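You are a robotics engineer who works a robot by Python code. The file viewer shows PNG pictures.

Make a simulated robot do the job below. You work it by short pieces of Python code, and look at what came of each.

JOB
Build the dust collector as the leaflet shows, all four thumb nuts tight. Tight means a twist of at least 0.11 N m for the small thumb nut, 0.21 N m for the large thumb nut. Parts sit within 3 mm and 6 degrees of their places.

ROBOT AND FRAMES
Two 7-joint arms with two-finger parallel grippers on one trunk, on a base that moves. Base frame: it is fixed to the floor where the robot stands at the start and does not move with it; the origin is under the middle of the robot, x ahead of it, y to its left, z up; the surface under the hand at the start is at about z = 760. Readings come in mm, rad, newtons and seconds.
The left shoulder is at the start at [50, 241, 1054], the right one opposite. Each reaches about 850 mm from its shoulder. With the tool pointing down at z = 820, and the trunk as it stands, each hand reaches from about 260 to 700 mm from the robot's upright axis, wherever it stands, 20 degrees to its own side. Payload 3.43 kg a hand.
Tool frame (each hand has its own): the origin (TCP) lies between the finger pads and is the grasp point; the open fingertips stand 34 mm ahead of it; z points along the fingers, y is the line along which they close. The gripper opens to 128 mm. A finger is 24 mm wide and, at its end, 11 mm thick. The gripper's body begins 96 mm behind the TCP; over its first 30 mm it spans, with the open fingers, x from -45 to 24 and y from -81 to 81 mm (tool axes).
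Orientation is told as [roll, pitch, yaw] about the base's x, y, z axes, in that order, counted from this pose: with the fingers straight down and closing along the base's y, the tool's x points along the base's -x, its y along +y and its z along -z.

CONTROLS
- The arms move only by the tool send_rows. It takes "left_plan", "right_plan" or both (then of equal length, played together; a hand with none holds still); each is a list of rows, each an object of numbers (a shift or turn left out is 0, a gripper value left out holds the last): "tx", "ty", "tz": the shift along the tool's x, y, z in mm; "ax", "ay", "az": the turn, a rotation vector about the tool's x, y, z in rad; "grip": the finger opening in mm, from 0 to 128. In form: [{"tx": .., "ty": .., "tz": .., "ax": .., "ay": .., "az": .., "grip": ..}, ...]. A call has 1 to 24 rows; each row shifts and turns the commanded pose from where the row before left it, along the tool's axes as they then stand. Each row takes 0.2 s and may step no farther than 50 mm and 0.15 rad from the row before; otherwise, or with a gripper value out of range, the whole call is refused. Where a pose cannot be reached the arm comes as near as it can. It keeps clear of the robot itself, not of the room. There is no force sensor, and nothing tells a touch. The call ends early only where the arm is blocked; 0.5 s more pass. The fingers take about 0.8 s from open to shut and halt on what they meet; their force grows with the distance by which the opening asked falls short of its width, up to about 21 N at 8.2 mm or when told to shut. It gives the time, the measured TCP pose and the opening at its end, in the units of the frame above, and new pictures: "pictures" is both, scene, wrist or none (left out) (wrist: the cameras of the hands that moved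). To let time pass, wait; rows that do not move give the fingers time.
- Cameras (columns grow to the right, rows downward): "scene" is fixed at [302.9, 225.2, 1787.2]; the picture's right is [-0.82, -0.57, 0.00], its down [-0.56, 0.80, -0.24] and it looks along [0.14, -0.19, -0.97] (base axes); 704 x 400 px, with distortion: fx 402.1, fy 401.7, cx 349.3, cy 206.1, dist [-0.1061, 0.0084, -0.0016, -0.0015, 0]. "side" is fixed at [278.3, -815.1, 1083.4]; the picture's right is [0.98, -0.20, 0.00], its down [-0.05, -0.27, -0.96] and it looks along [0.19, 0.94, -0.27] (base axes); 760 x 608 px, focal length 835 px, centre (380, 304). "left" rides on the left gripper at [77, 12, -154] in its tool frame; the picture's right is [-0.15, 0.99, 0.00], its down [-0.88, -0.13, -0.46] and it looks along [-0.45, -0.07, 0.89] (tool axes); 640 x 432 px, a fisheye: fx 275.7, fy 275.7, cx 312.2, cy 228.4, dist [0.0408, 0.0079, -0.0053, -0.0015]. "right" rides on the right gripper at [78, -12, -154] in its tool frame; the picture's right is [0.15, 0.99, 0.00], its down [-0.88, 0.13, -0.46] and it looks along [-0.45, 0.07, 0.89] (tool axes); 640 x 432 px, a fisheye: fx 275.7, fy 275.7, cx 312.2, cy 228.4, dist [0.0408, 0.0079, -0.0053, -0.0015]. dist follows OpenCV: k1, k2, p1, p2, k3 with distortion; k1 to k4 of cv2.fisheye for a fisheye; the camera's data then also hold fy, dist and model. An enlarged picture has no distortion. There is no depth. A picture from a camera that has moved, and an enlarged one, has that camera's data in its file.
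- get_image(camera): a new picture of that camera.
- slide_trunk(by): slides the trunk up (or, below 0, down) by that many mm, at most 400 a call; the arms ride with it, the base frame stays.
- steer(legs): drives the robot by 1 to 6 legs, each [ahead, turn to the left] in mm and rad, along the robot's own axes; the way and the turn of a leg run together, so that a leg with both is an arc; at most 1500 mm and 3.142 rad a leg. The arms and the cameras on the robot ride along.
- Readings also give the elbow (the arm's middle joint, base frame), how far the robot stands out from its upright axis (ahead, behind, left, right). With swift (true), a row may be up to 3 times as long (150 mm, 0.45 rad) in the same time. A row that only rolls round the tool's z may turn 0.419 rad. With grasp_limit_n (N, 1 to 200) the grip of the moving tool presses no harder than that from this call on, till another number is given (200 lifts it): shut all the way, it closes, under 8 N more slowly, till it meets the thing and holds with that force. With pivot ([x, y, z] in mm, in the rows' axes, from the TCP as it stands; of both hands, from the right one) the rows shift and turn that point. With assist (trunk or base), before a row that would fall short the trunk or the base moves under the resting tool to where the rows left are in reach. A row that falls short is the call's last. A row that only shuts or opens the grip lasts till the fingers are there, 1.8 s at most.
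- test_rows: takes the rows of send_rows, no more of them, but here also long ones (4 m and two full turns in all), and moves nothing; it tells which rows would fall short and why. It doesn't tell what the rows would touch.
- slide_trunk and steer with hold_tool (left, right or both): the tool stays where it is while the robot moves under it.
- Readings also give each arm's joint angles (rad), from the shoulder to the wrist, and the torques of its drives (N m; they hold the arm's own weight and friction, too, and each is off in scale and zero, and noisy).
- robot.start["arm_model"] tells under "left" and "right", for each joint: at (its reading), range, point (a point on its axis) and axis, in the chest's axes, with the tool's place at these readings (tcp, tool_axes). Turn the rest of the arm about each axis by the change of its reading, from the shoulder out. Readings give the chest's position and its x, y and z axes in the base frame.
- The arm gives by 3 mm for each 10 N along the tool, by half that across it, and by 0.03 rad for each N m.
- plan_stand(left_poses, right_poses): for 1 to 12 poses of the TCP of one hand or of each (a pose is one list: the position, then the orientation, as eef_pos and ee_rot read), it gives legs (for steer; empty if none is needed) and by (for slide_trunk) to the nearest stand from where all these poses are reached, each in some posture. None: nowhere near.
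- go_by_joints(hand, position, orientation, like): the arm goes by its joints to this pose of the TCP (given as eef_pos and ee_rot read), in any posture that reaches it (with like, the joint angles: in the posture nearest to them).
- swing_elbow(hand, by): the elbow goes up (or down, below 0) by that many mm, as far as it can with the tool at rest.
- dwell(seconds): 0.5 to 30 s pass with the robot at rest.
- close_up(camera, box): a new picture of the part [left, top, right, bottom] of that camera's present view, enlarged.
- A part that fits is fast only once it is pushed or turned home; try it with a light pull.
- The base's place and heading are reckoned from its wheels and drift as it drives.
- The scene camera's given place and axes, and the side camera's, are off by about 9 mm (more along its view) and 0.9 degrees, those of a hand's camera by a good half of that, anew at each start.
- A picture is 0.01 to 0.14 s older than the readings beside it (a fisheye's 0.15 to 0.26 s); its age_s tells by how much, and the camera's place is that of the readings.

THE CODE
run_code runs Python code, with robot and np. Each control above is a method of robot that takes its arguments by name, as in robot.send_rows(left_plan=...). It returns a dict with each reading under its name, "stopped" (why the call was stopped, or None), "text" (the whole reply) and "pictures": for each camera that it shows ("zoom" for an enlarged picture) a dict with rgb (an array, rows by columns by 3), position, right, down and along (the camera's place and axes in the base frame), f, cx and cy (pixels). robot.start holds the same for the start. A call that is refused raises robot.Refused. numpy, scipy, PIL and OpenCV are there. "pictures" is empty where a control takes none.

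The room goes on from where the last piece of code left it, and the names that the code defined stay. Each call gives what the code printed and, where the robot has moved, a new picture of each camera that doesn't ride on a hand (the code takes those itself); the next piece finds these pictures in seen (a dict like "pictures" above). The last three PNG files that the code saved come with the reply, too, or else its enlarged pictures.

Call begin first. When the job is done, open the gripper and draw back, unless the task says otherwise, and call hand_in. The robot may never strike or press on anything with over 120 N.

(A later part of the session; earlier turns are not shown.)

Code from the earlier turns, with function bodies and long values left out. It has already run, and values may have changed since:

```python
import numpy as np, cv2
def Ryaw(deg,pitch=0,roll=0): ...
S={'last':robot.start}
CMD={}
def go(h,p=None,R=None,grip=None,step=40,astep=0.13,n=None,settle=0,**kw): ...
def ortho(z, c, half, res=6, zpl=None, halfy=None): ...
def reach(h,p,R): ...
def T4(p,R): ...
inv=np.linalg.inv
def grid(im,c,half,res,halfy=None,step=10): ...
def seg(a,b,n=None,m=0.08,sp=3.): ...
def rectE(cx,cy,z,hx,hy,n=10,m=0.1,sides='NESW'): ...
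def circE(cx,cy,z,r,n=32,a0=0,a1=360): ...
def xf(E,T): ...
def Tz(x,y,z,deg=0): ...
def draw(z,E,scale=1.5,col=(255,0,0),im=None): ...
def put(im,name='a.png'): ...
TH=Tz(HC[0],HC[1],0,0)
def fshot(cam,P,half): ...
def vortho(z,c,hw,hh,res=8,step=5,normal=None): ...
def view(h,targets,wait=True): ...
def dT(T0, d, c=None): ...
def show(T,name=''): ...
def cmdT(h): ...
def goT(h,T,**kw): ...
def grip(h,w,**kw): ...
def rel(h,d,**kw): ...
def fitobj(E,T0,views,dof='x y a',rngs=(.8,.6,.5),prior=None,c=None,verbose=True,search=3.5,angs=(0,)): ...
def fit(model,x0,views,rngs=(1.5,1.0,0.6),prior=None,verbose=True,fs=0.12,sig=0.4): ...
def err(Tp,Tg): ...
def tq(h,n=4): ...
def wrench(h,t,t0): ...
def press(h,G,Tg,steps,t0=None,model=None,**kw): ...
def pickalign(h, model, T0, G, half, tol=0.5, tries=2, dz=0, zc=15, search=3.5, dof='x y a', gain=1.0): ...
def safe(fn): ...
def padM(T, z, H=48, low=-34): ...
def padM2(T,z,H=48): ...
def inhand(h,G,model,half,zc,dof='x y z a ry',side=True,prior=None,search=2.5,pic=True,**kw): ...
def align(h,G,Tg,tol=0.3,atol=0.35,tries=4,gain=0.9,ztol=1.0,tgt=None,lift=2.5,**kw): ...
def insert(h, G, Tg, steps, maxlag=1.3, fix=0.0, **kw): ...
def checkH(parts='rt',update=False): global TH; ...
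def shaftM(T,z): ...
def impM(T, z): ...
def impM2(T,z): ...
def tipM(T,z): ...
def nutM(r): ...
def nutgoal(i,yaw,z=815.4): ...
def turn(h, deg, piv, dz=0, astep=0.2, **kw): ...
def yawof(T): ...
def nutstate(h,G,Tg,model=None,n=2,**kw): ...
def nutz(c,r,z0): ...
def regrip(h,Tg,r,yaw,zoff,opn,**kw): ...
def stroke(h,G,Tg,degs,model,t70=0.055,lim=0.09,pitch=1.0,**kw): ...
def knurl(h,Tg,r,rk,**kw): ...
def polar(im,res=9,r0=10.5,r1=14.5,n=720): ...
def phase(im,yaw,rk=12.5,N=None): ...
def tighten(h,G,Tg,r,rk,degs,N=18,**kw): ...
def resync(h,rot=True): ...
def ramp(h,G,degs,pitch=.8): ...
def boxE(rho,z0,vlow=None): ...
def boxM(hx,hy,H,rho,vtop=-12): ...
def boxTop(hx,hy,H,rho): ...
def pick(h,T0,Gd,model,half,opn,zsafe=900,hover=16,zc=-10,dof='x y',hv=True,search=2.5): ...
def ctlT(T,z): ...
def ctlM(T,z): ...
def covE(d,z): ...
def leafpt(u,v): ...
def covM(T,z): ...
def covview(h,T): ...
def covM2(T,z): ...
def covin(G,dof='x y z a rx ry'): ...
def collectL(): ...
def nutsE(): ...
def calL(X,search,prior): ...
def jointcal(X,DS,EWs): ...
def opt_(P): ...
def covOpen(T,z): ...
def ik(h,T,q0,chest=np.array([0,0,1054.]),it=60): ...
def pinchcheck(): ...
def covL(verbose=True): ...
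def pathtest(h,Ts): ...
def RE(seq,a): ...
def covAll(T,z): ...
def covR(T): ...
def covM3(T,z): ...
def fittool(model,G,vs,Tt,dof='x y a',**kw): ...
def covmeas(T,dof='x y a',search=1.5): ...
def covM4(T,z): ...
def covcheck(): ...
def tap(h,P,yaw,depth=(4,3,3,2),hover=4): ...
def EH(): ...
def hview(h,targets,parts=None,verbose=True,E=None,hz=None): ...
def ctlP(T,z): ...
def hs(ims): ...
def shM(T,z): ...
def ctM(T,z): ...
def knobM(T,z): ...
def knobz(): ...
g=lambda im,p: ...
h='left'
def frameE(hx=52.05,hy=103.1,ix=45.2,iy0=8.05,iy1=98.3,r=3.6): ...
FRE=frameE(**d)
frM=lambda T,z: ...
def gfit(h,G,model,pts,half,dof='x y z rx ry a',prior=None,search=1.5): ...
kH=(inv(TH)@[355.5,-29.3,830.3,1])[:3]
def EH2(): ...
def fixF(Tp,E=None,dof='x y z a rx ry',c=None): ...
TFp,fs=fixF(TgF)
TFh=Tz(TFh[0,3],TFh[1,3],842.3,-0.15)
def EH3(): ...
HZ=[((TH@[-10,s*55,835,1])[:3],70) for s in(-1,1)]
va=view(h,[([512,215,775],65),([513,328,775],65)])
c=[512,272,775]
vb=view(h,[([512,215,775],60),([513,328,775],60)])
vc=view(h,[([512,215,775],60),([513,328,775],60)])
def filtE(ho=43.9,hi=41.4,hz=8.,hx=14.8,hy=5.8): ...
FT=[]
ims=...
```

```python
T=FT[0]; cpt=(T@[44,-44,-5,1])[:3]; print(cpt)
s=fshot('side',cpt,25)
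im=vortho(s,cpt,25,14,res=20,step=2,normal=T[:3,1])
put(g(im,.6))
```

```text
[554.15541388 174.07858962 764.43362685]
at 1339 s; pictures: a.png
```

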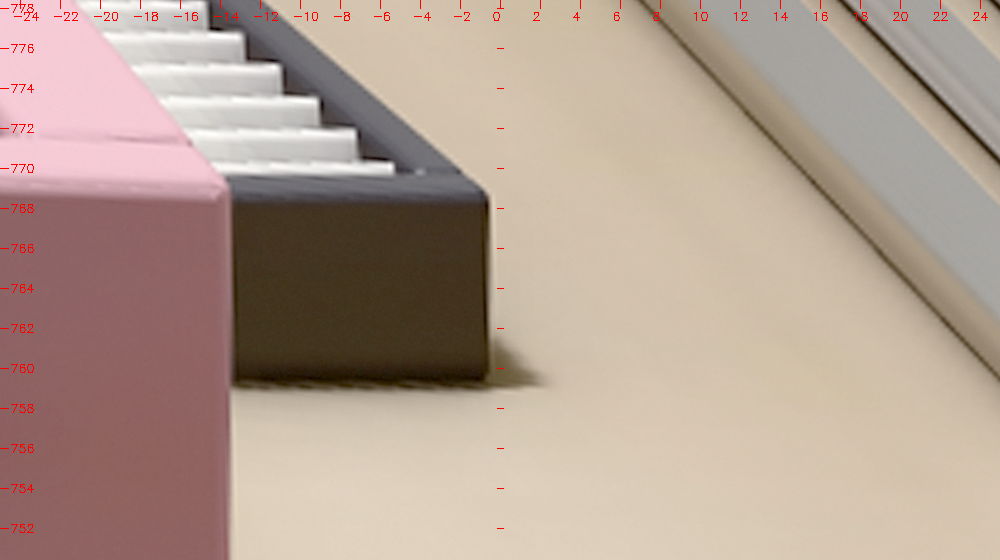

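```python
FLE=filtE(ho=43.9,hi=41.35,hz=10,hx=14.9,hy=5.5); flM=lambda T,z: FLE
for T in FT: T[2,3]=769.1
Gd=inv(T4([0,0,36.2],Ryaw(0)))
def pick2(h,T0,Gd,model,half,opn,zsafe=880,hover=18,zc=0,search=2.5):
    Tw=T0@inv(Gd)
    go(h,[Tw[0,3],Tw[1,3],zsafe],Tw[:3,:3],grip=opn,step=35); goT(h,dT(Tw,dict(z=hover)),step=20)
    def meas():
        v=view(h,[(T0[:3,3]+[0,0,zc],half)]); Tp=fitobj(model,T0,v,'x y z a',verbose=False,search=search,prior=dict(a=.5,z=1)); 
        Tt=dT(S['Tt'],dict(z=T0[2,3]-Tp[2,3])); Tp[2,3]=T0[2,3]; return v,Tp,Tt
    for dz,tol in((hover,.7),(4,.5),(0,.5)):
        if dz!=hover: rel(h,[0,0,dz-dzl],step=5)
        for i in range(3):
            v,Tp,Tt=meas(); Tw=dT(Tp@inv(Gd),dict(z=dz)); e=err(Tt,Tw); print(' dz',dz,'err',np.round(e,2),S['fit'][0],round(S['fit'][1],2))
            assert S['fit'][1]>.45
            if (np.abs(e[:2]).max()<tol and abs(e[2])<.6) or i==(0 if dz==hover else 1)+(dz==0): 
                if dz!=hover or np.abs(e[:3]).max()<tol: break
            go(h,CMD[h][0]-.6*e[:3],Tw[:3,:3],step=8)
            if dz==hover: break
        dzl=dz
    print('grip',grip(h,0))
    v,Tp,Tt=meas(); G=inv(Tt)@Tp; print('G',np.round(G[:3,3],2)); return G
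G=pick2(h,FT[0],Gd,flM,62,26)
rel(h,[0,0,7],step=3); print(S['last']['left_opening'])
G1,v=gfit(h,G,flM,[(0,0,0)],62); print(np.round(G1,3))
put(draw(v[0],xf(FLE,S['Tt']@G1),1.3))
```

```text
dz 18 err [0.89 0.28 0.44 0.22 0.02 0.09] 81 0.75
 dz 4 err [0.29 0.35 0.37 0.2  0.1  0.12] 77 0.81
 dz 0 err [0.12 0.25 0.55 0.2  0.02 0.11] 78 0.72
grip 11.0
G [ 1.1  -0.05 36.78]
11.0
in hand change [-0.09 -0.1   0.2   0.59  0.65  0.07] (73, 0.863013698630137)
[[-1.    -0.    -0.01   1.2  ]
 [-0.     1.    -0.008 -0.147]
 [ 0.01  -0.008 -1.    36.584]
 [ 0.     0.     0.     1.   ]]
at 1347 s; pictures: scene, side, a.png
```

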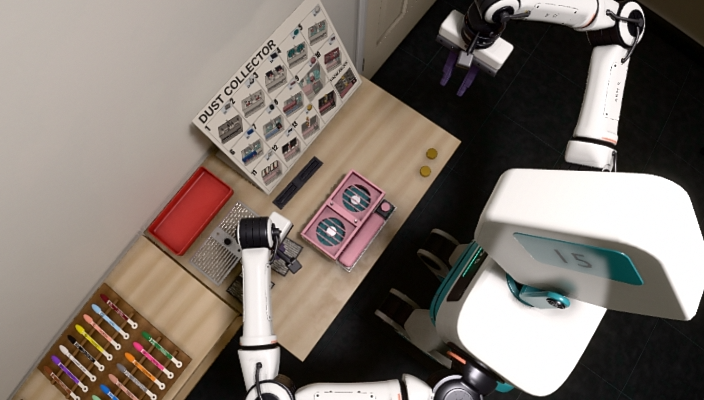

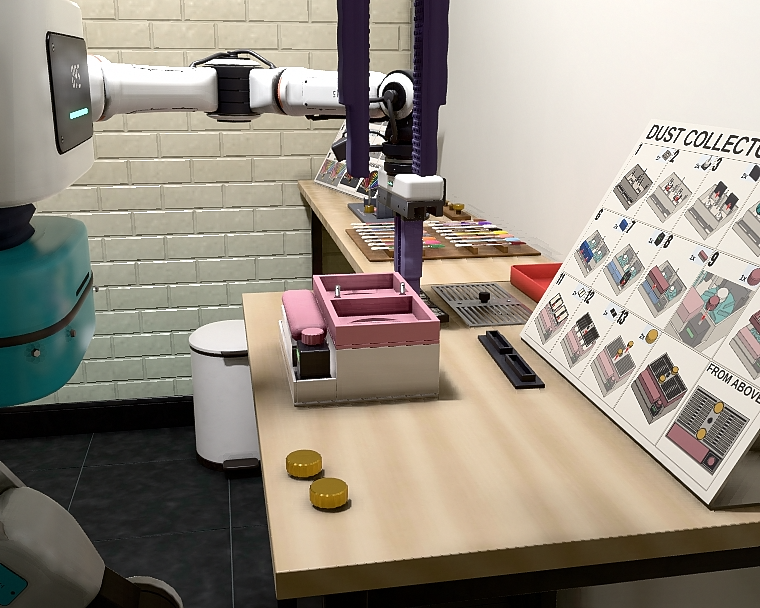

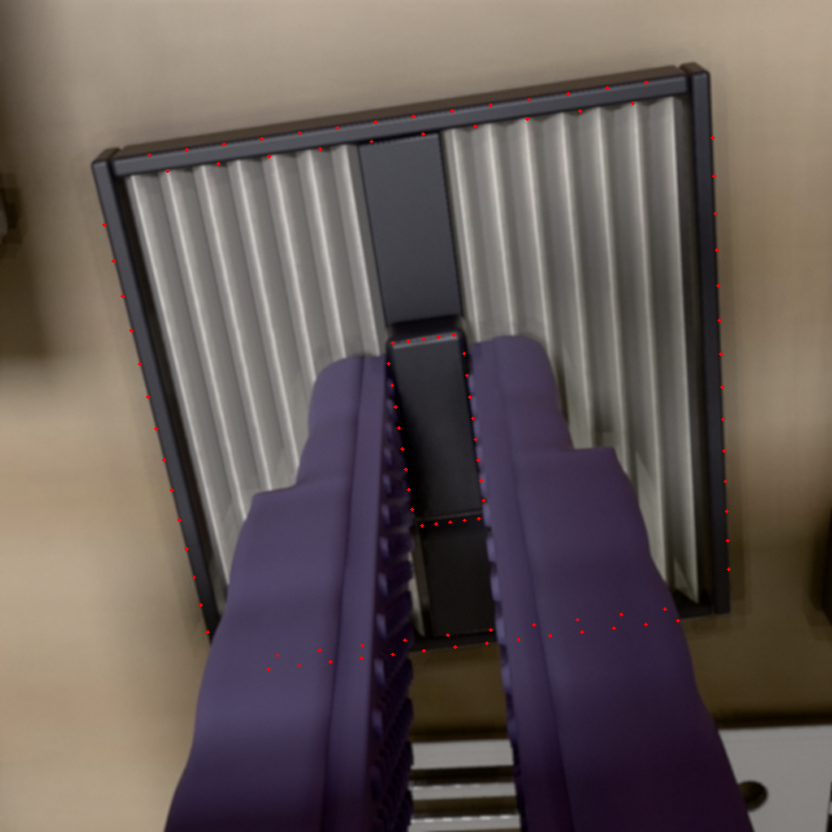

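```python
G=G1
go(h,[CMD[h][0][0],CMD[h][0][1],930],step=12)
G,v=gfit(h,G,flM,[(0,0,0)],62,prior=dict(rx=.5,ry=.5))
TgA=TH@TFh@Tz(0,-53.15,-11); TgB=TH@TFh@Tz(0,53.15,-11); show(TgA)
goT(h,dT(TgA,dict(z=62))@inv(G),step=18)
goT(h,dT(TgA,dict(z=33))@inv(G),step=10)
v=hview(h,[(TgA[:3,3]+[0,0,30],62)],hz=HZ); resync(h); Tp=S['Tt']@G; print(np.round(err(Tp,TgA),2))
def flS(T,z):
    E=[FLE]
    if z['cam']=='side': E+=[seg([-43.9,-43.9,-10],[43.9,-43.9,-10],12),seg([-43.9,-43.9,-10],[-43.9,43.9,-10],12),seg([43.9,-43.9,-9],[43.9,-43.9,-1],5)]
    return np.vstack(E)
def fixS(Tp,model,half=60,dof='x y z a rx ry'):
    c=Tp[:3,3]; fs=[fshot('side',c,half*.85),fshot('scene',c,half)]
    T=fitobj(model,Tp,fs,dof,search=1.5,verbose=False,prior=dict(rx=.5,ry=.5)); print('fixed cams',np.round(err(T,Tp),2),S['fit']); return T,fs
T,fs=fixS(Tp,flS)
put(hs([draw(v[0],np.vstack([xf(FLE,Tp),xf(EH3(),TH)]),1.),draw(fs[0],xf(flS(T,fs[0]),T),1.)]))
```

```text
in hand change [-0.02  0.02 -0.1  -0.   -0.09  0.03] (74, 0.7567567567567568)
 [426.75  -6.55 831.3 ] [ 0.    0.   -0.25]
tool [428.45  -4.95 900.76] [-0.66 -0.72 -0.07]
  reading err [ 0.39 -0.55 -0.17] cmd err [-0.79 -1.2   0.23] (309, 0.8414239482200647)
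[ 0.94  1.05 32.77 -0.22 -0.23  0.19]
fixed cams [ 0.25  0.43  0.09 -0.44 -0.25  0.13] (136, 0.7279411764705882)
at 1355 s; pictures: scene, side, a.png
```

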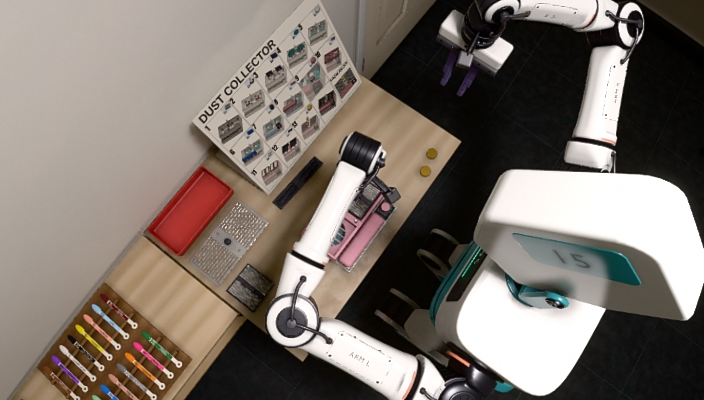

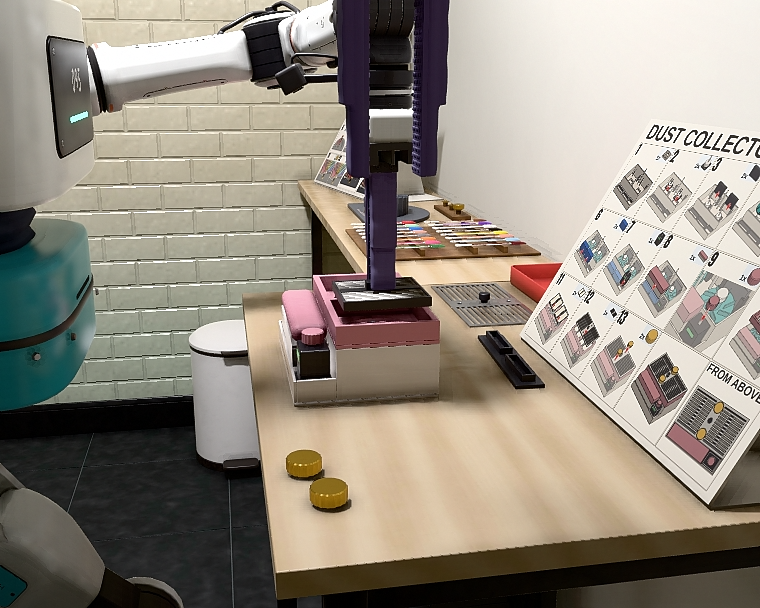

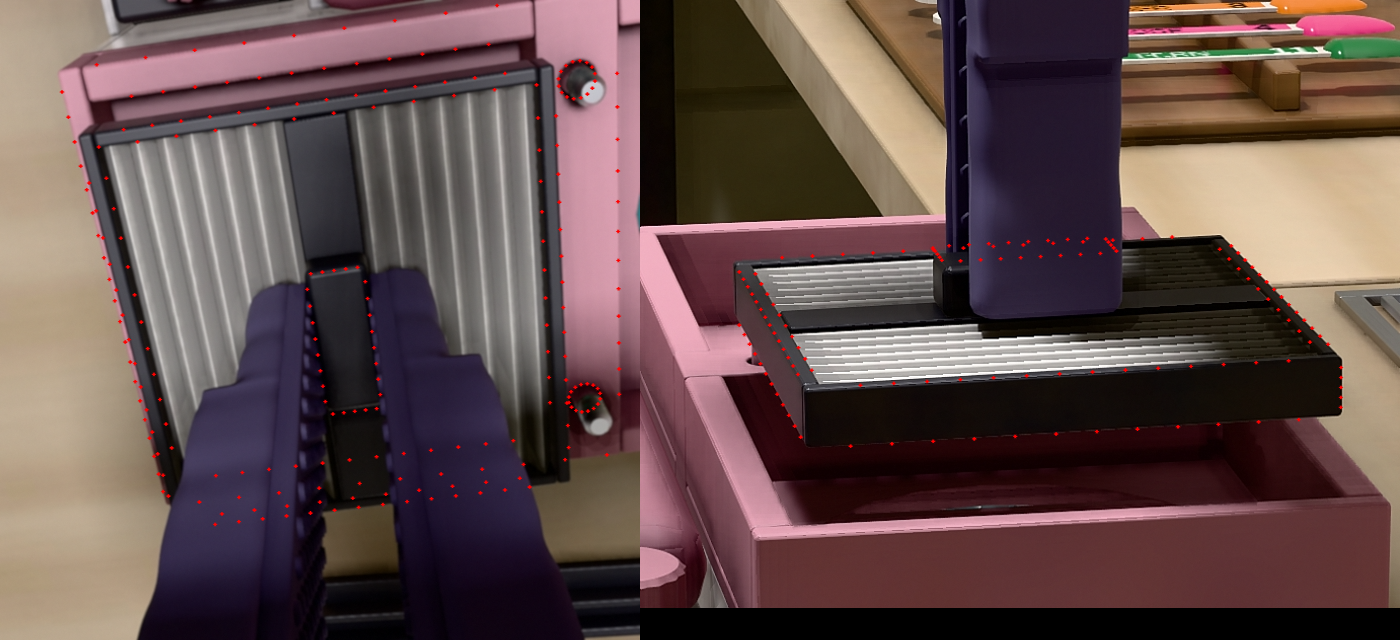

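```python
def flat(G):
    G=G.copy(); R=Ryaw(0)@G[:3,:3]; a=np.degrees(np.arctan2(R[1,0],R[0,0])); G[:3,:3]=Ryaw(0).T@Tz(0,0,0,a)[:3,:3]; return G
G=flat(inv(S['Tt'])@dT(Tp,dict(x=.15,y=.25)))
rel(h,[-.6,-.6,-6],step=3)
v,e=align(h,G,dT(TgA,dict(z=26)),tol=.45,atol=.4,tries=3,gain=.55,hz=HZ)
T,fs=fixS(S['Tt']@G,flS)
e,c=insert(h,G,TgA,[3,2,3,5,5,4,2.5],maxlag=1.9,fix=.4,hz=HZ)
v=hview(h,[(TgA[:3,3]+[0,0,5],62)],hz=HZ,verbose=False)
put(draw(v[0],np.vstack([xf(FLE,S['Tt']@G)]),1.2))
```

```text
err [ 0.31  0.67  0.8  -0.68 -0.7   0.16] 236 0.79
 err [ 0.01 -0.23  0.86  0.41  0.2  -0.27] 223 0.82
 err [ 0.03 -0.31  0.38  0.41  0.14  0.24] 218 0.8
 err [-0.48  0.48 -0.14 -0.26  0.27  0.24] 230 0.85
fixed cams [ 0.   -0.76  0.03 -0.18  0.14  0.01] (139, 0.6690647482014388)
err [-0.4   0.37 23.2  -0.26  0.26  0.24] lag 0.33 F [ 1.4 -0.6 -1.3] open 11.0 0.8
err [-0.33  0.28 21.71 -0.25  0.25  0.25] lag 0.85 F [ 2.6 -2.5 -0.1] open 11.0 0.83
err [ 0.65  0.96 18.02 -0.29  0.25  0.25] lag 0.16 F [ 1.8 -1.3 -1.1] open 11.0 0.82
err [-0.21  0.27 13.11 -0.24  0.29  0.25] lag 0.25 F [ 1.8 -0.9 -0.3] open 11.0 0.8
err [ 0.35 -0.51  8.64 -0.3   0.27  0.22] lag 0.77 F [ 1.2  0.4 -0.1] open 11.0 0.82
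err [-0.22  0.27  4.87 -0.24  0.29  0.24] lag 1.01 F [ 2.8 -1.1 -0.8] open 11.0 0.87
err [-0.04  0.22  1.91 -0.29  0.24  0.23] lag 0.54 F [ 2.9 -2.3  0. ] open 11.0 0.88
at 1376 s; pictures: scene, side, a.png
```

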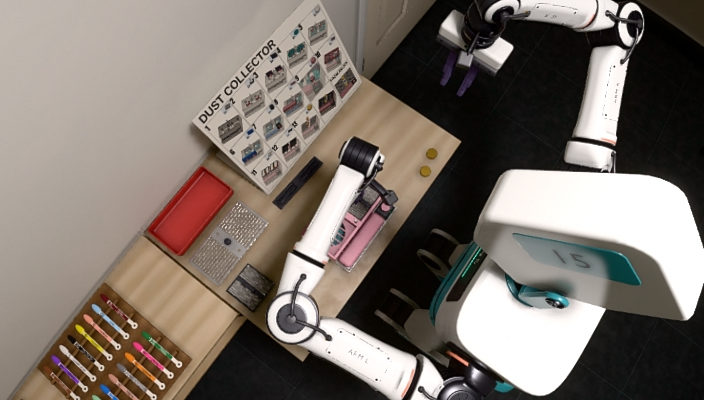

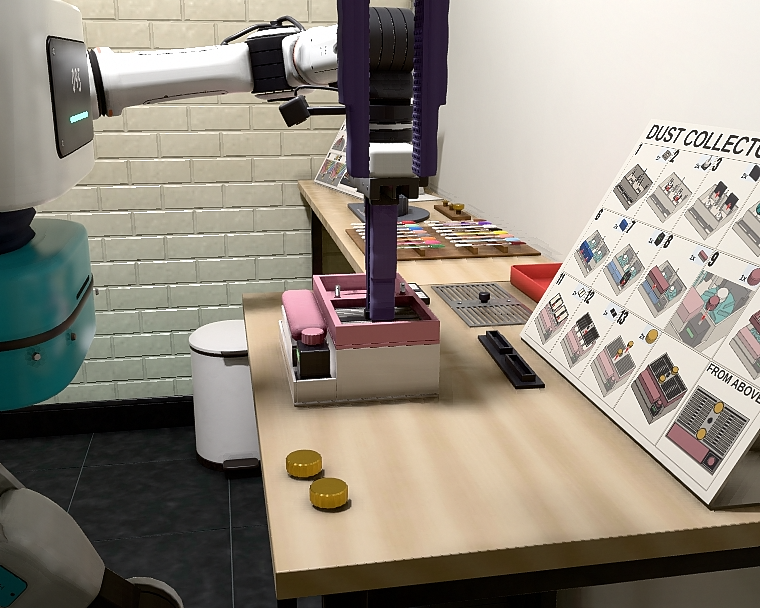

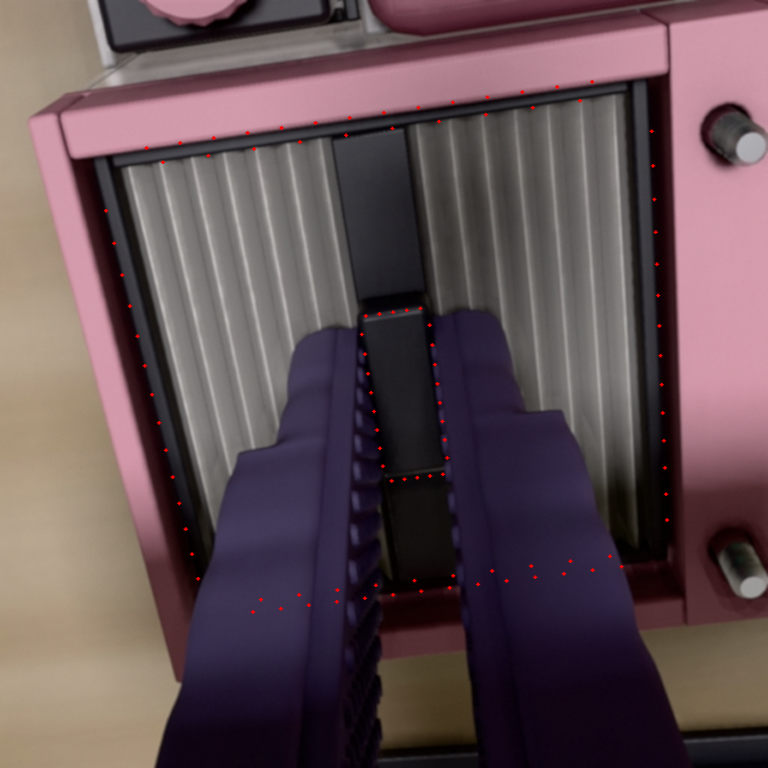

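```python
t0=tq(h,3)
v=press(h,G,TgA,[2,2,2,2],t0=t0,hz=HZ)
rel(h,[0,0,5.5],step=3); grip(h,26); rel(h,[0,0,60],step=12)
v=hview(h,[(TgA[:3,3]+[0,0,5],62)],hz=HZ,verbose=False)
Ta=fitobj(FLE,TgA,v[:1],'x y z a',search=1,prior=dict(z=1)); 
put(draw(v[0],xf(FLE,Ta),1.),'a.png')
G=pick2(h,FT[1],Gd,flM,62,26,zsafe=925)
rel(h,[0,0,7],step=3); print(S['last']['left_opening'])
G1,v=gfit(h,G,flM,[(0,0,0)],62,dof='x y z a'); print(np.round(G1,3))
put(draw(v[0],xf(FLE,S['Tt']@G1),1.),'b.png')
```

```text
err [ 0.    0.08  1.18 -0.13  0.    0.22] lag [ 0.1  -0.12  2.39] F [ 0.9 -0.3  3.1] open 11.0
err [ 0.03  0.06  1.15 -0.22 -0.    0.26] lag [ 0.13 -0.08  4.37] F [ 0.8 -1.3  7.7] open 11.0
err [ 0.05  0.04  1.11 -0.24  0.    0.26] lag [ 0.15 -0.1   6.32] F [-0.3  0.6 12.3] open 11.0
err [ 0.05 -0.02  1.1  -0.3   0.04  0.24] lag [ 0.18 -0.12  8.32] F [-0.4  0.6 15.9] open 11.0
{'x': 0.2, 'y': 0.27, 'z': 0.04, 'a': 0.14} n 85 inl 0.64
 dz 18 err [ 1.74 -1.09  2.69  0.31  0.19 -0.2 ] 80 0.78
 dz 4 err [ 0.75  0.37  1.28  0.33  0.17 -0.2 ] 81 0.65
 dz 4 err [ 0.69 -0.4   0.52  0.25  0.22 -0.09] 80 0.88
 dz 0 err [ 0.11 -0.32  0.12  0.3   0.19 -0.1 ] 78 0.72
grip 11.1
G [ 0.53 -0.14 36.  ]
11.1
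in hand change [ 0.72 -0.2  -0.92  0.    0.    0.04] (80, 0.75)
[[-1.     0.002  0.004 -0.188]
 [ 0.002  1.     0.006 -0.337]
 [-0.004  0.006 -1.    36.915]
 [ 0.     0.     0.     1.   ]]
at 1400 s; pictures: scene, side, a.png, b.png
```

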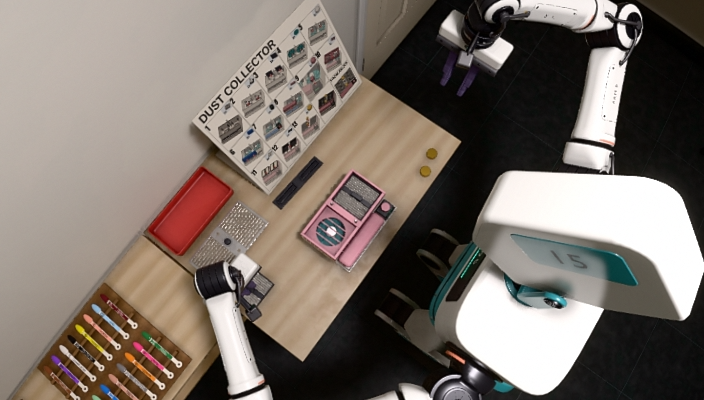

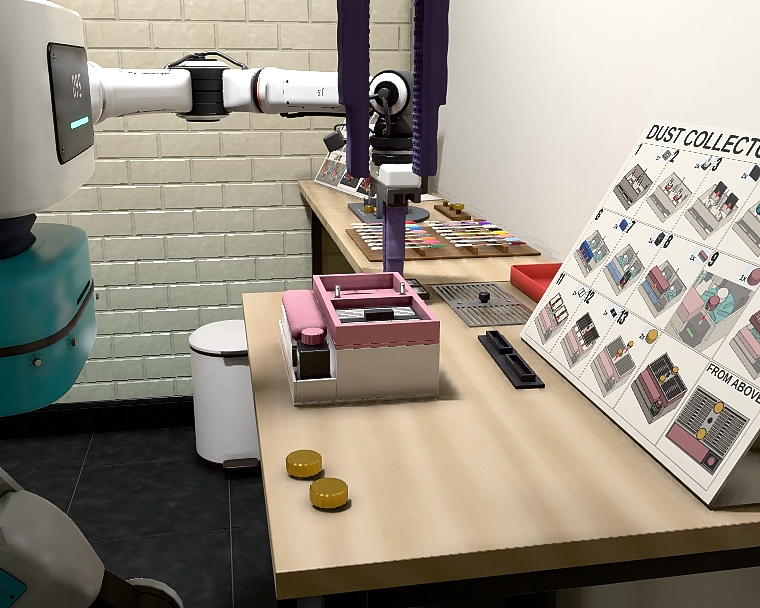

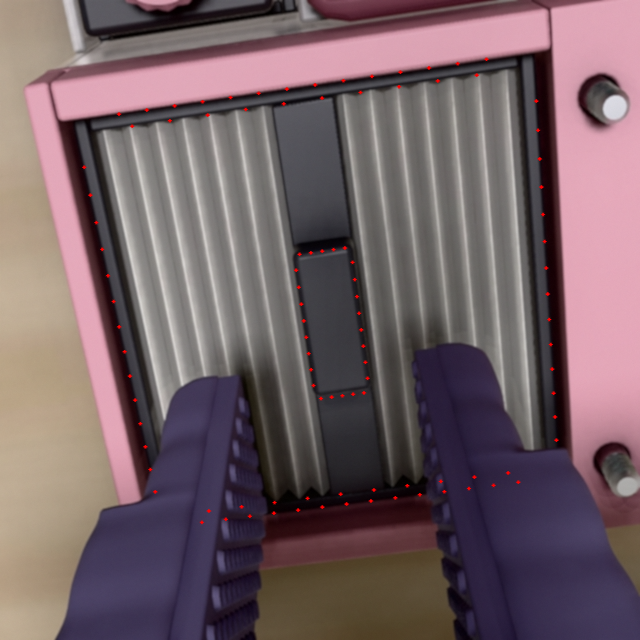

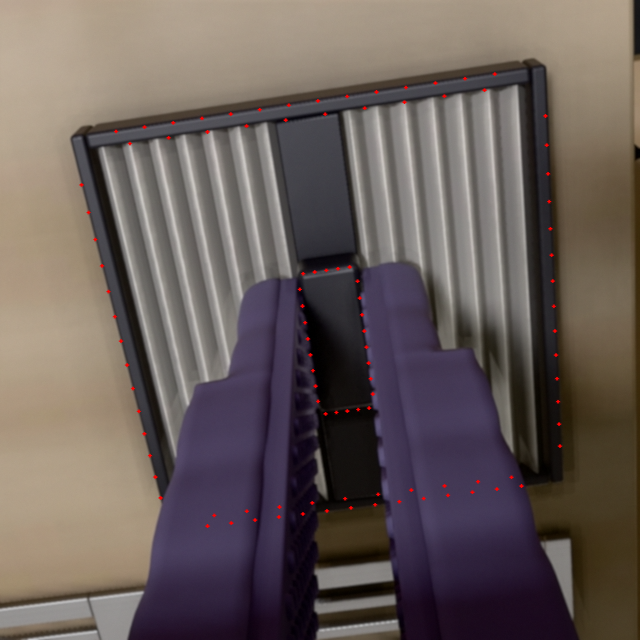

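```python
G=flat(G1)
go(h,[CMD[h][0][0],CMD[h][0][1],930],step=12)
TgB=dT(TgB,dict(z=1.))
goT(h,dT(TgB,dict(z=62))@inv(G),step=18)
goT(h,dT(TgB,dict(z=33))@inv(G),step=10)
v=hview(h,[(TgB[:3,3]+[0,0,30],62)],hz=HZ); resync(h); Tp=S['Tt']@G; print(np.round(err(Tp,TgB),2))
T,fs=fixS(Tp,flS)
T2=fitobj(flS,Tp,[v[0]]+fs,'x y z a',search=1,rngs=(1,.7,.5)); G=inv(S['Tt'])@T2
put(hs([draw(v[0],np.vstack([xf(FLE,T2),xf(EH3(),TH)]),1.),draw(fs[0],xf(flS(T2,fs[0]),T2),1.)]))
```

```text
tool [426.87 100.74 902.96] [ 0.3   0.12 -0.52]
  reading err [0.34 0.33 0.73] cmd err [ 0.17 -0.65 -0.75] (333, 0.7507507507507507)
[-0.24  0.84 33.74  0.3   0.12 -0.13]
fixed cams [ 0.18  0.9   0.68 -0.21  0.03  0.01] (128, 0.7734375)
{'x': -0.18, 'y': -0.02, 'z': 0.97, 'a': -0.04} n 202 inl 0.72
at 1407 s; pictures: scene, side, a.png
```

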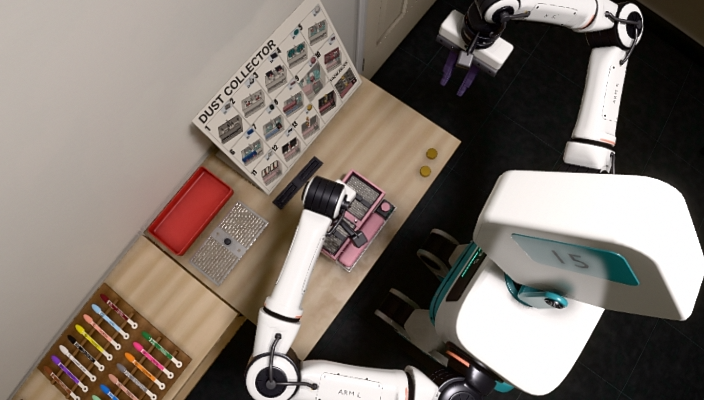

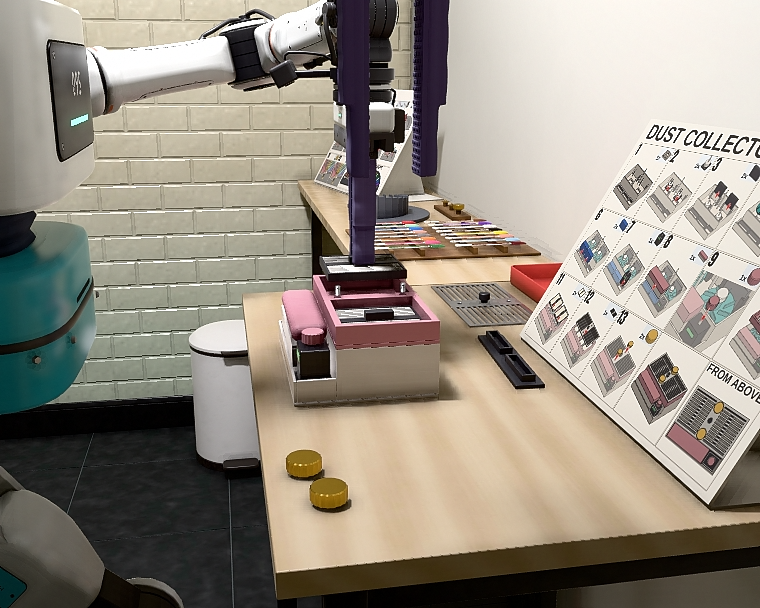

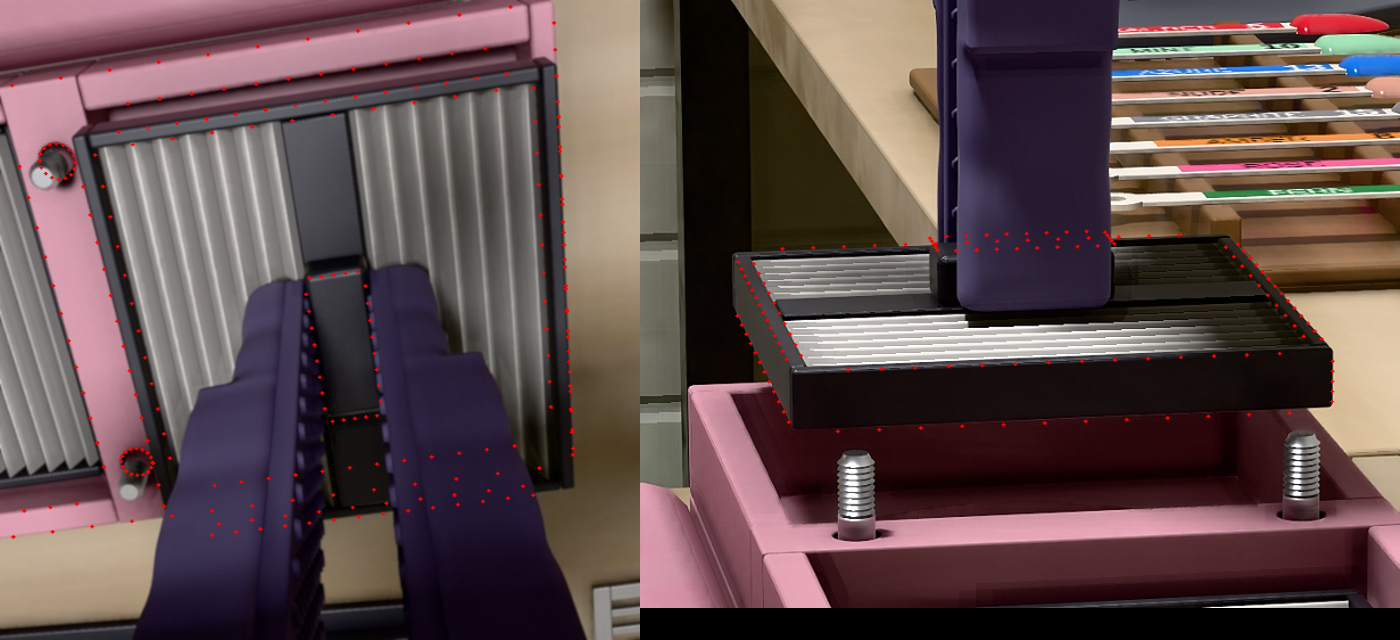

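```python
rel(h,[.2,-.5,-8],step=3)
v,e=align(h,G,dT(TgB,dict(z=26)),tol=.5,atol=.45,tries=2,gain=.5,hz=HZ,ztol=1.5)
e,c=insert(h,G,TgB,[3,2,3,5,5,4,2.5],maxlag=1.9,fix=.3,hz=HZ)
if not c or e[2]<2:
    t0=tq(h,3)
    v=press(h,G,TgB,[2,2,2,2],t0=t0,hz=HZ)
v=hview(h,[(TgB[:3,3]+[0,0,5],62)],hz=HZ,verbose=False)
put(draw(v[0],np.vstack([xf(FLE,S['Tt']@G)]),1.))
```

```text
err [ 0.81  0.43  1.    0.31  0.13 -0.17] 253 0.79
 err [ 0.24 -0.44  0.38 -0.02  0.14 -0.18] 224 0.79
err [ 0.37 -0.34 23.09 -0.08  0.16 -0.2 ] lag -0.29 F [ 0.8 -0.3  0.2] open 11.1 0.77
err [-0.26  0.45 21.91 -0.01  0.15 -0.17] lag 0.53 F [-0.9  2.2 -1. ] open 11.1 0.77
err [ 0.33 -0.53 18.71  0.03  0.12 -0.18] lag 0.33 F [ 0.2  1.6 -0.5] open 11.1 0.79
err [-0.16  0.35 13.66 -0.09  0.17 -0.17] lag 0.28 F [ 0.8 -0.8 -0.6] open 11.1 0.78
err [-0.04  0.15  8.28 -0.07  0.18 -0.18] lag -0.1 F [0.3 0.3 0.1] open 11.1 0.76
err [-0.03  0.19  4.86 -0.    0.13 -0.18] lag 0.48 F [ 1.7 -1.8  0.2] open 11.1 0.81
err [ 0.01  0.2   1.75 -0.06  0.2  -0.16] lag -0.13 F [ 0.3 -0.7 -0.7] open 11.1 0.76
err [ 0.03  0.15  0.61  0.03  0.16 -0.2 ] lag [ 1.03 -0.1   1.4 ] F [ 1.6 -1.   1.5] open 11.1
err [ 0.07  0.06  0.31  0.03  0.15 -0.19] lag [ 1.06 -0.18  3.1 ] F [ 0.5 -0.6  5. ] open 11.1
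err [ 0.07  0.03  0.36  0.    0.14 -0.19] lag [ 1.05 -0.2   5.15] F [ 0.6 -1.8 10. ] open 11.1
err [ 0.08  0.    0.43  0.02  0.04 -0.15] lag [ 1.   -0.24  7.22] F [ 0.2  0.1 14.7] open 11.1
at 1435 s; pictures: scene, side, a.png
```

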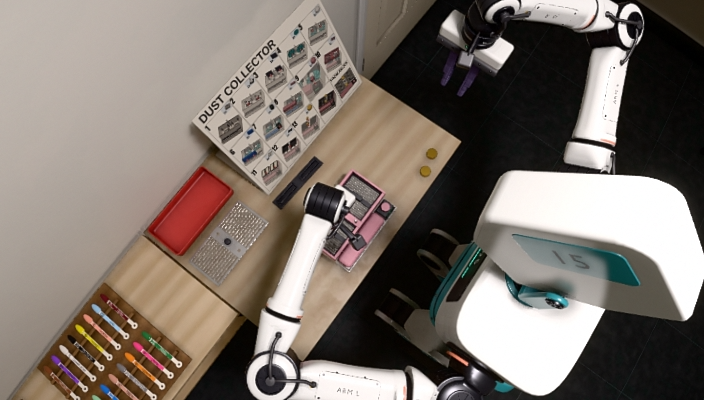

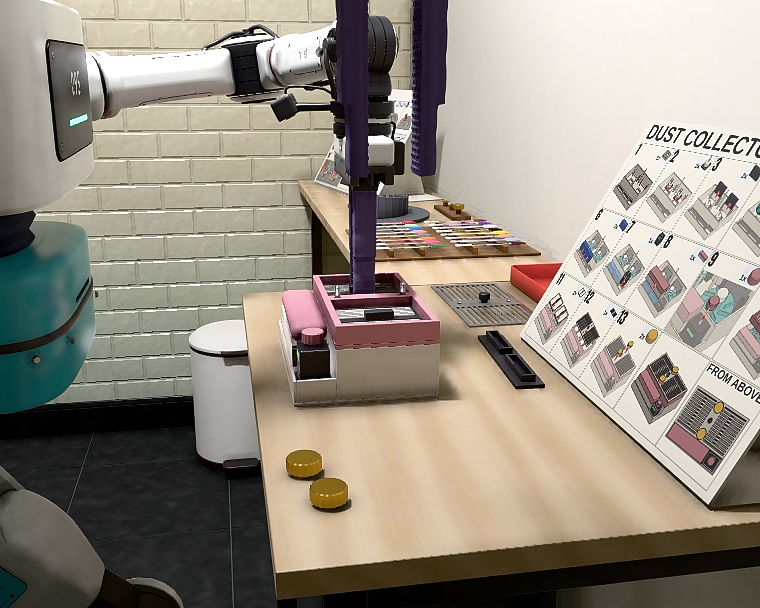

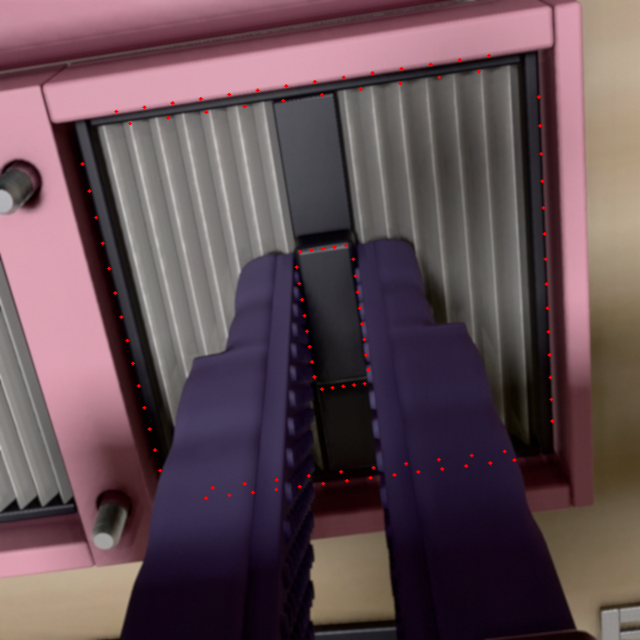

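```python
rel(h,[0,0,6],step=3); grip(h,26); rel(h,[0,0,65],step=12)
print(reach(h,[632,273,810],Ryaw(0)), reach(h,[632,273,930],Ryaw(0)))
go(h,[632,273,930],Ryaw(0),grip=34,step=35)
s=fshot('side',[427,46,842],55); sc=fshot('scene',[415,46,842],115)
put(hs([s['rgb'],sc['rgb']]),'a.png')
vg=view(h,[([632,223,762],65),([632,323,762],65),([632,273,765],45)])
c=[632,273,762]
put(grid(ortho(vg[:2],c,62,6,halfy=115),c,62,6,halfy=115),'b.png')
s2=fshot('side',[632,273,768],22); put(vortho(s2,[632,273,768],25,16,res=20,step=2),'c.png')
```

```text
every row is in reach every row is in reach
at 1441 s; pictures: scene, side, a.png, b.png, c.png
```

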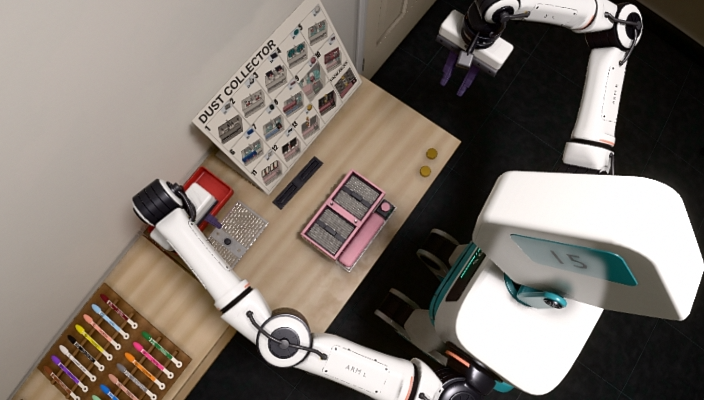

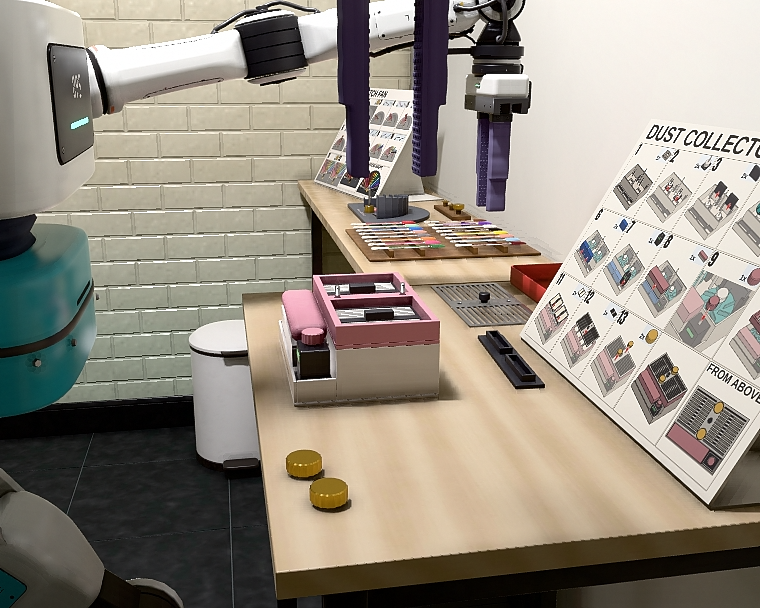

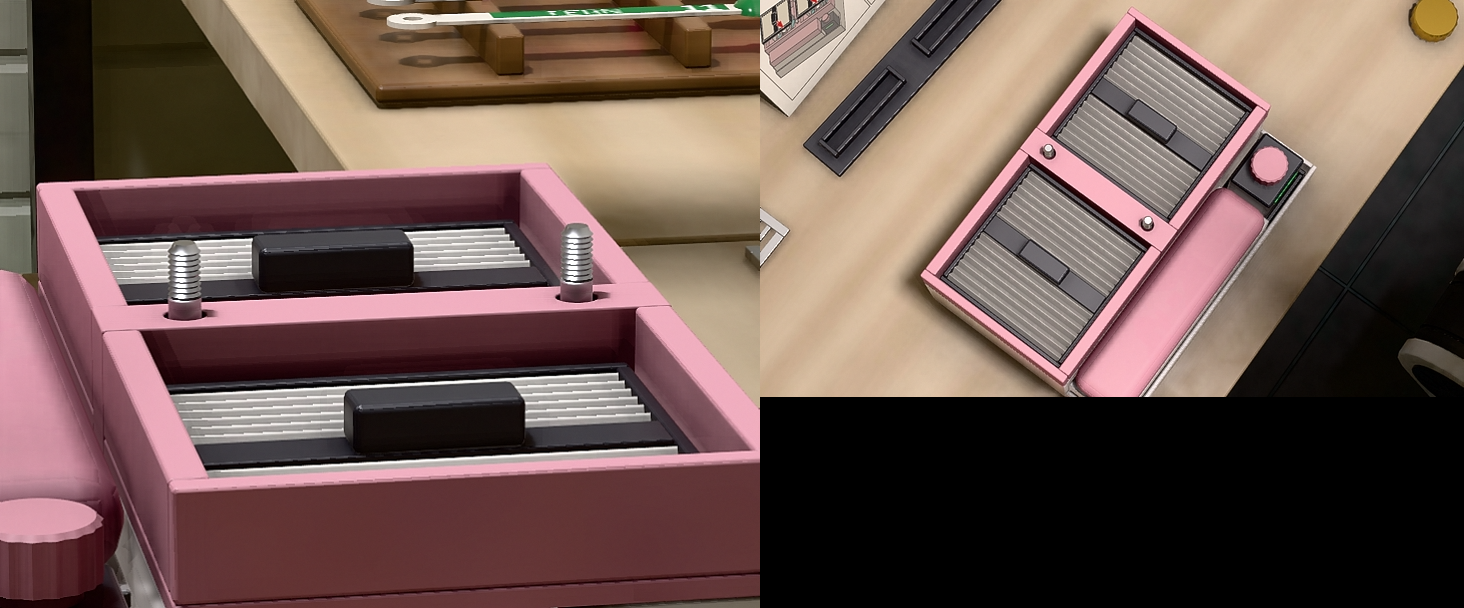

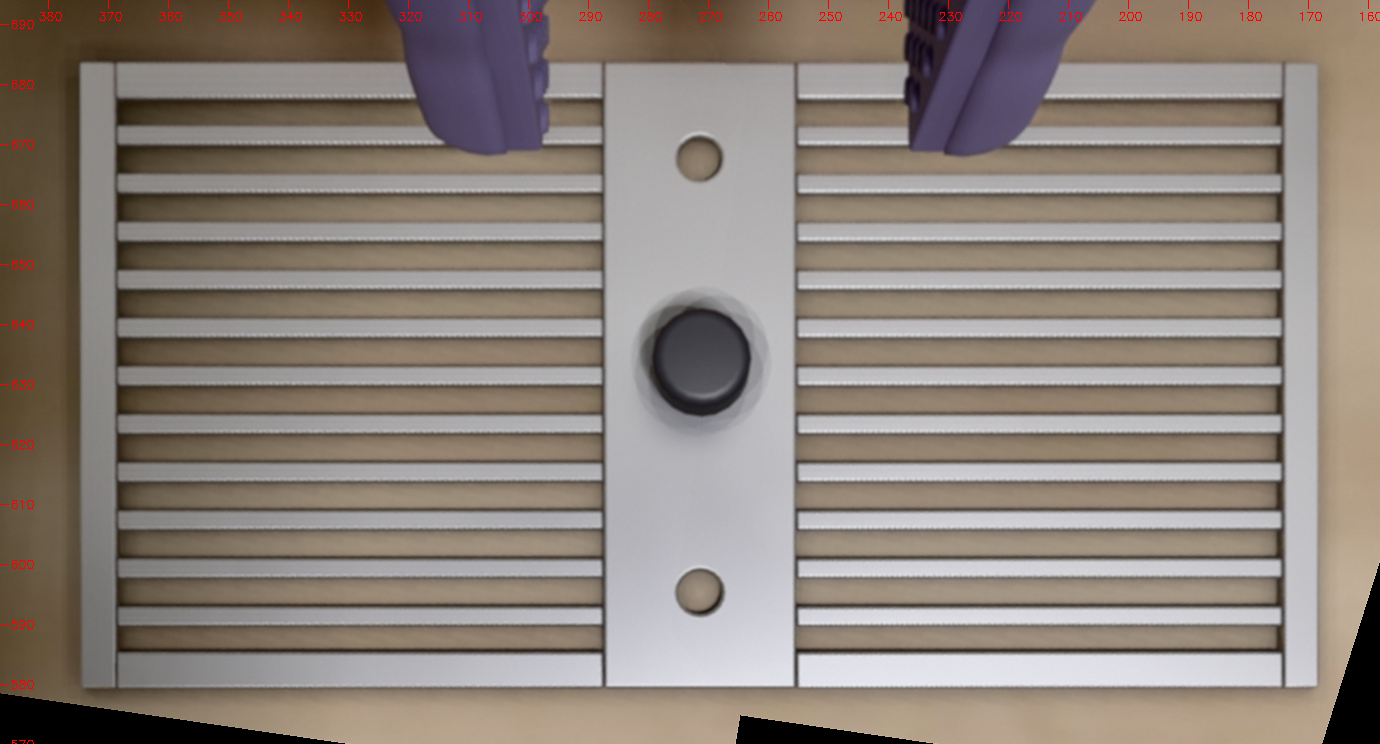

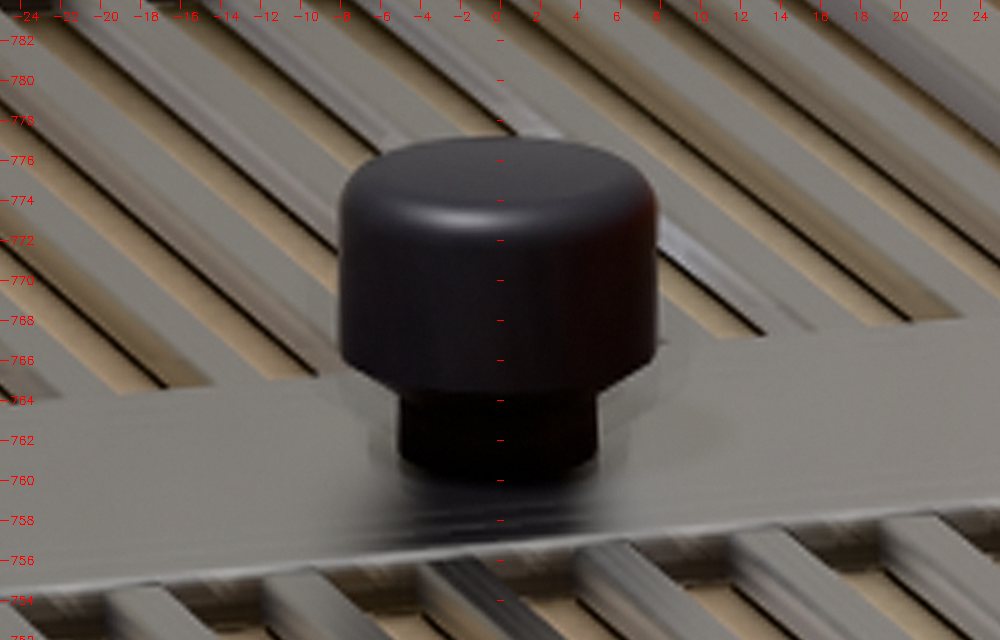

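```python
def grE(hx=52.,hy=103.,r=3.75,cy=16.,ey=97.):
    E=[rectE(0,0,0,hx,hy,22,m=.03)]
    for s in(-1,1): E+=[circE(s*36,0,0,r,20),seg([-50,s*cy,0],[50,s*cy,0],12),seg([-50,s*ey,0],[50,s*ey,0],10)]
    return np.vstack(E)
TG0=fitobj(grE(),Tz(631.7,271.5,761.2),vg,'x y z a',search=1.5,prior=dict(z=1)); show(TG0)
d=fit(lambda d,z: xf(grE(**d),TG0),dict(hx=52.,hy=103.,r=3.75,cy=16.,ey=97.),vg,(.8,.6,.5))
GRE=grE(); grM=lambda T,z: GRE
TG0[2,3]=761.2
Gd=inv(T4([0,0,36.8],Ryaw(0)))
G=pick2(h,TG0,Gd,grM,105,32,zsafe=880,hover=20)
rel(h,[0,0,7],step=3); print(S['last']['left_opening'])
G1,v=gfit(h,G,grM,[(0,50,0),(0,-50,0)],65); print(np.round(G1,3))
put(hs([draw(z,xf(GRE,S['Tt']@G1),1.1) for z in v[:2]]))
```

```text
{'x': -0.18, 'y': 0.16, 'z': 0.91, 'a': -0.04} n 278 inl 0.72
 [631.42 271.56 762.11] [ 0.    0.   -0.04]
{'hx': 51.92, 'hy': 103.05, 'r': 3.88, 'cy': 15.83, 'ey': 97.09} n 284 inl 0.86
 dz 20 err [ 1.81 -1.7  -1.99 -0.07  0.09 -0.06] 158 0.66
 dz 4 err [ 1.46 -0.77 -0.64 -0.11  0.14 -0.13] 162 0.64
 dz 4 err [ 0.84 -0.04 -0.56 -0.1   0.11 -0.13] 157 0.64
 dz 0 err [ 0.05 -0.69  0.23 -0.08  0.21 -0.11] 159 0.62
 dz 0 err [ 0.22  0.13  0.07 -0.05  0.1  -0.1 ] 160 0.59
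grip 14.7
G [ 0.16  0.11 37.07]
14.7
in hand change [ 0.04  0.05  0.1  -0.04 -0.18 -0.04] (193, 0.7357512953367875)
[[-1.     0.002  0.005  0.114]
 [ 0.002  1.    -0.     0.158]
 [-0.005 -0.    -1.    36.977]
 [ 0.     0.     0.     1.   ]]
at 1451 s; pictures: scene, side, a.png
```

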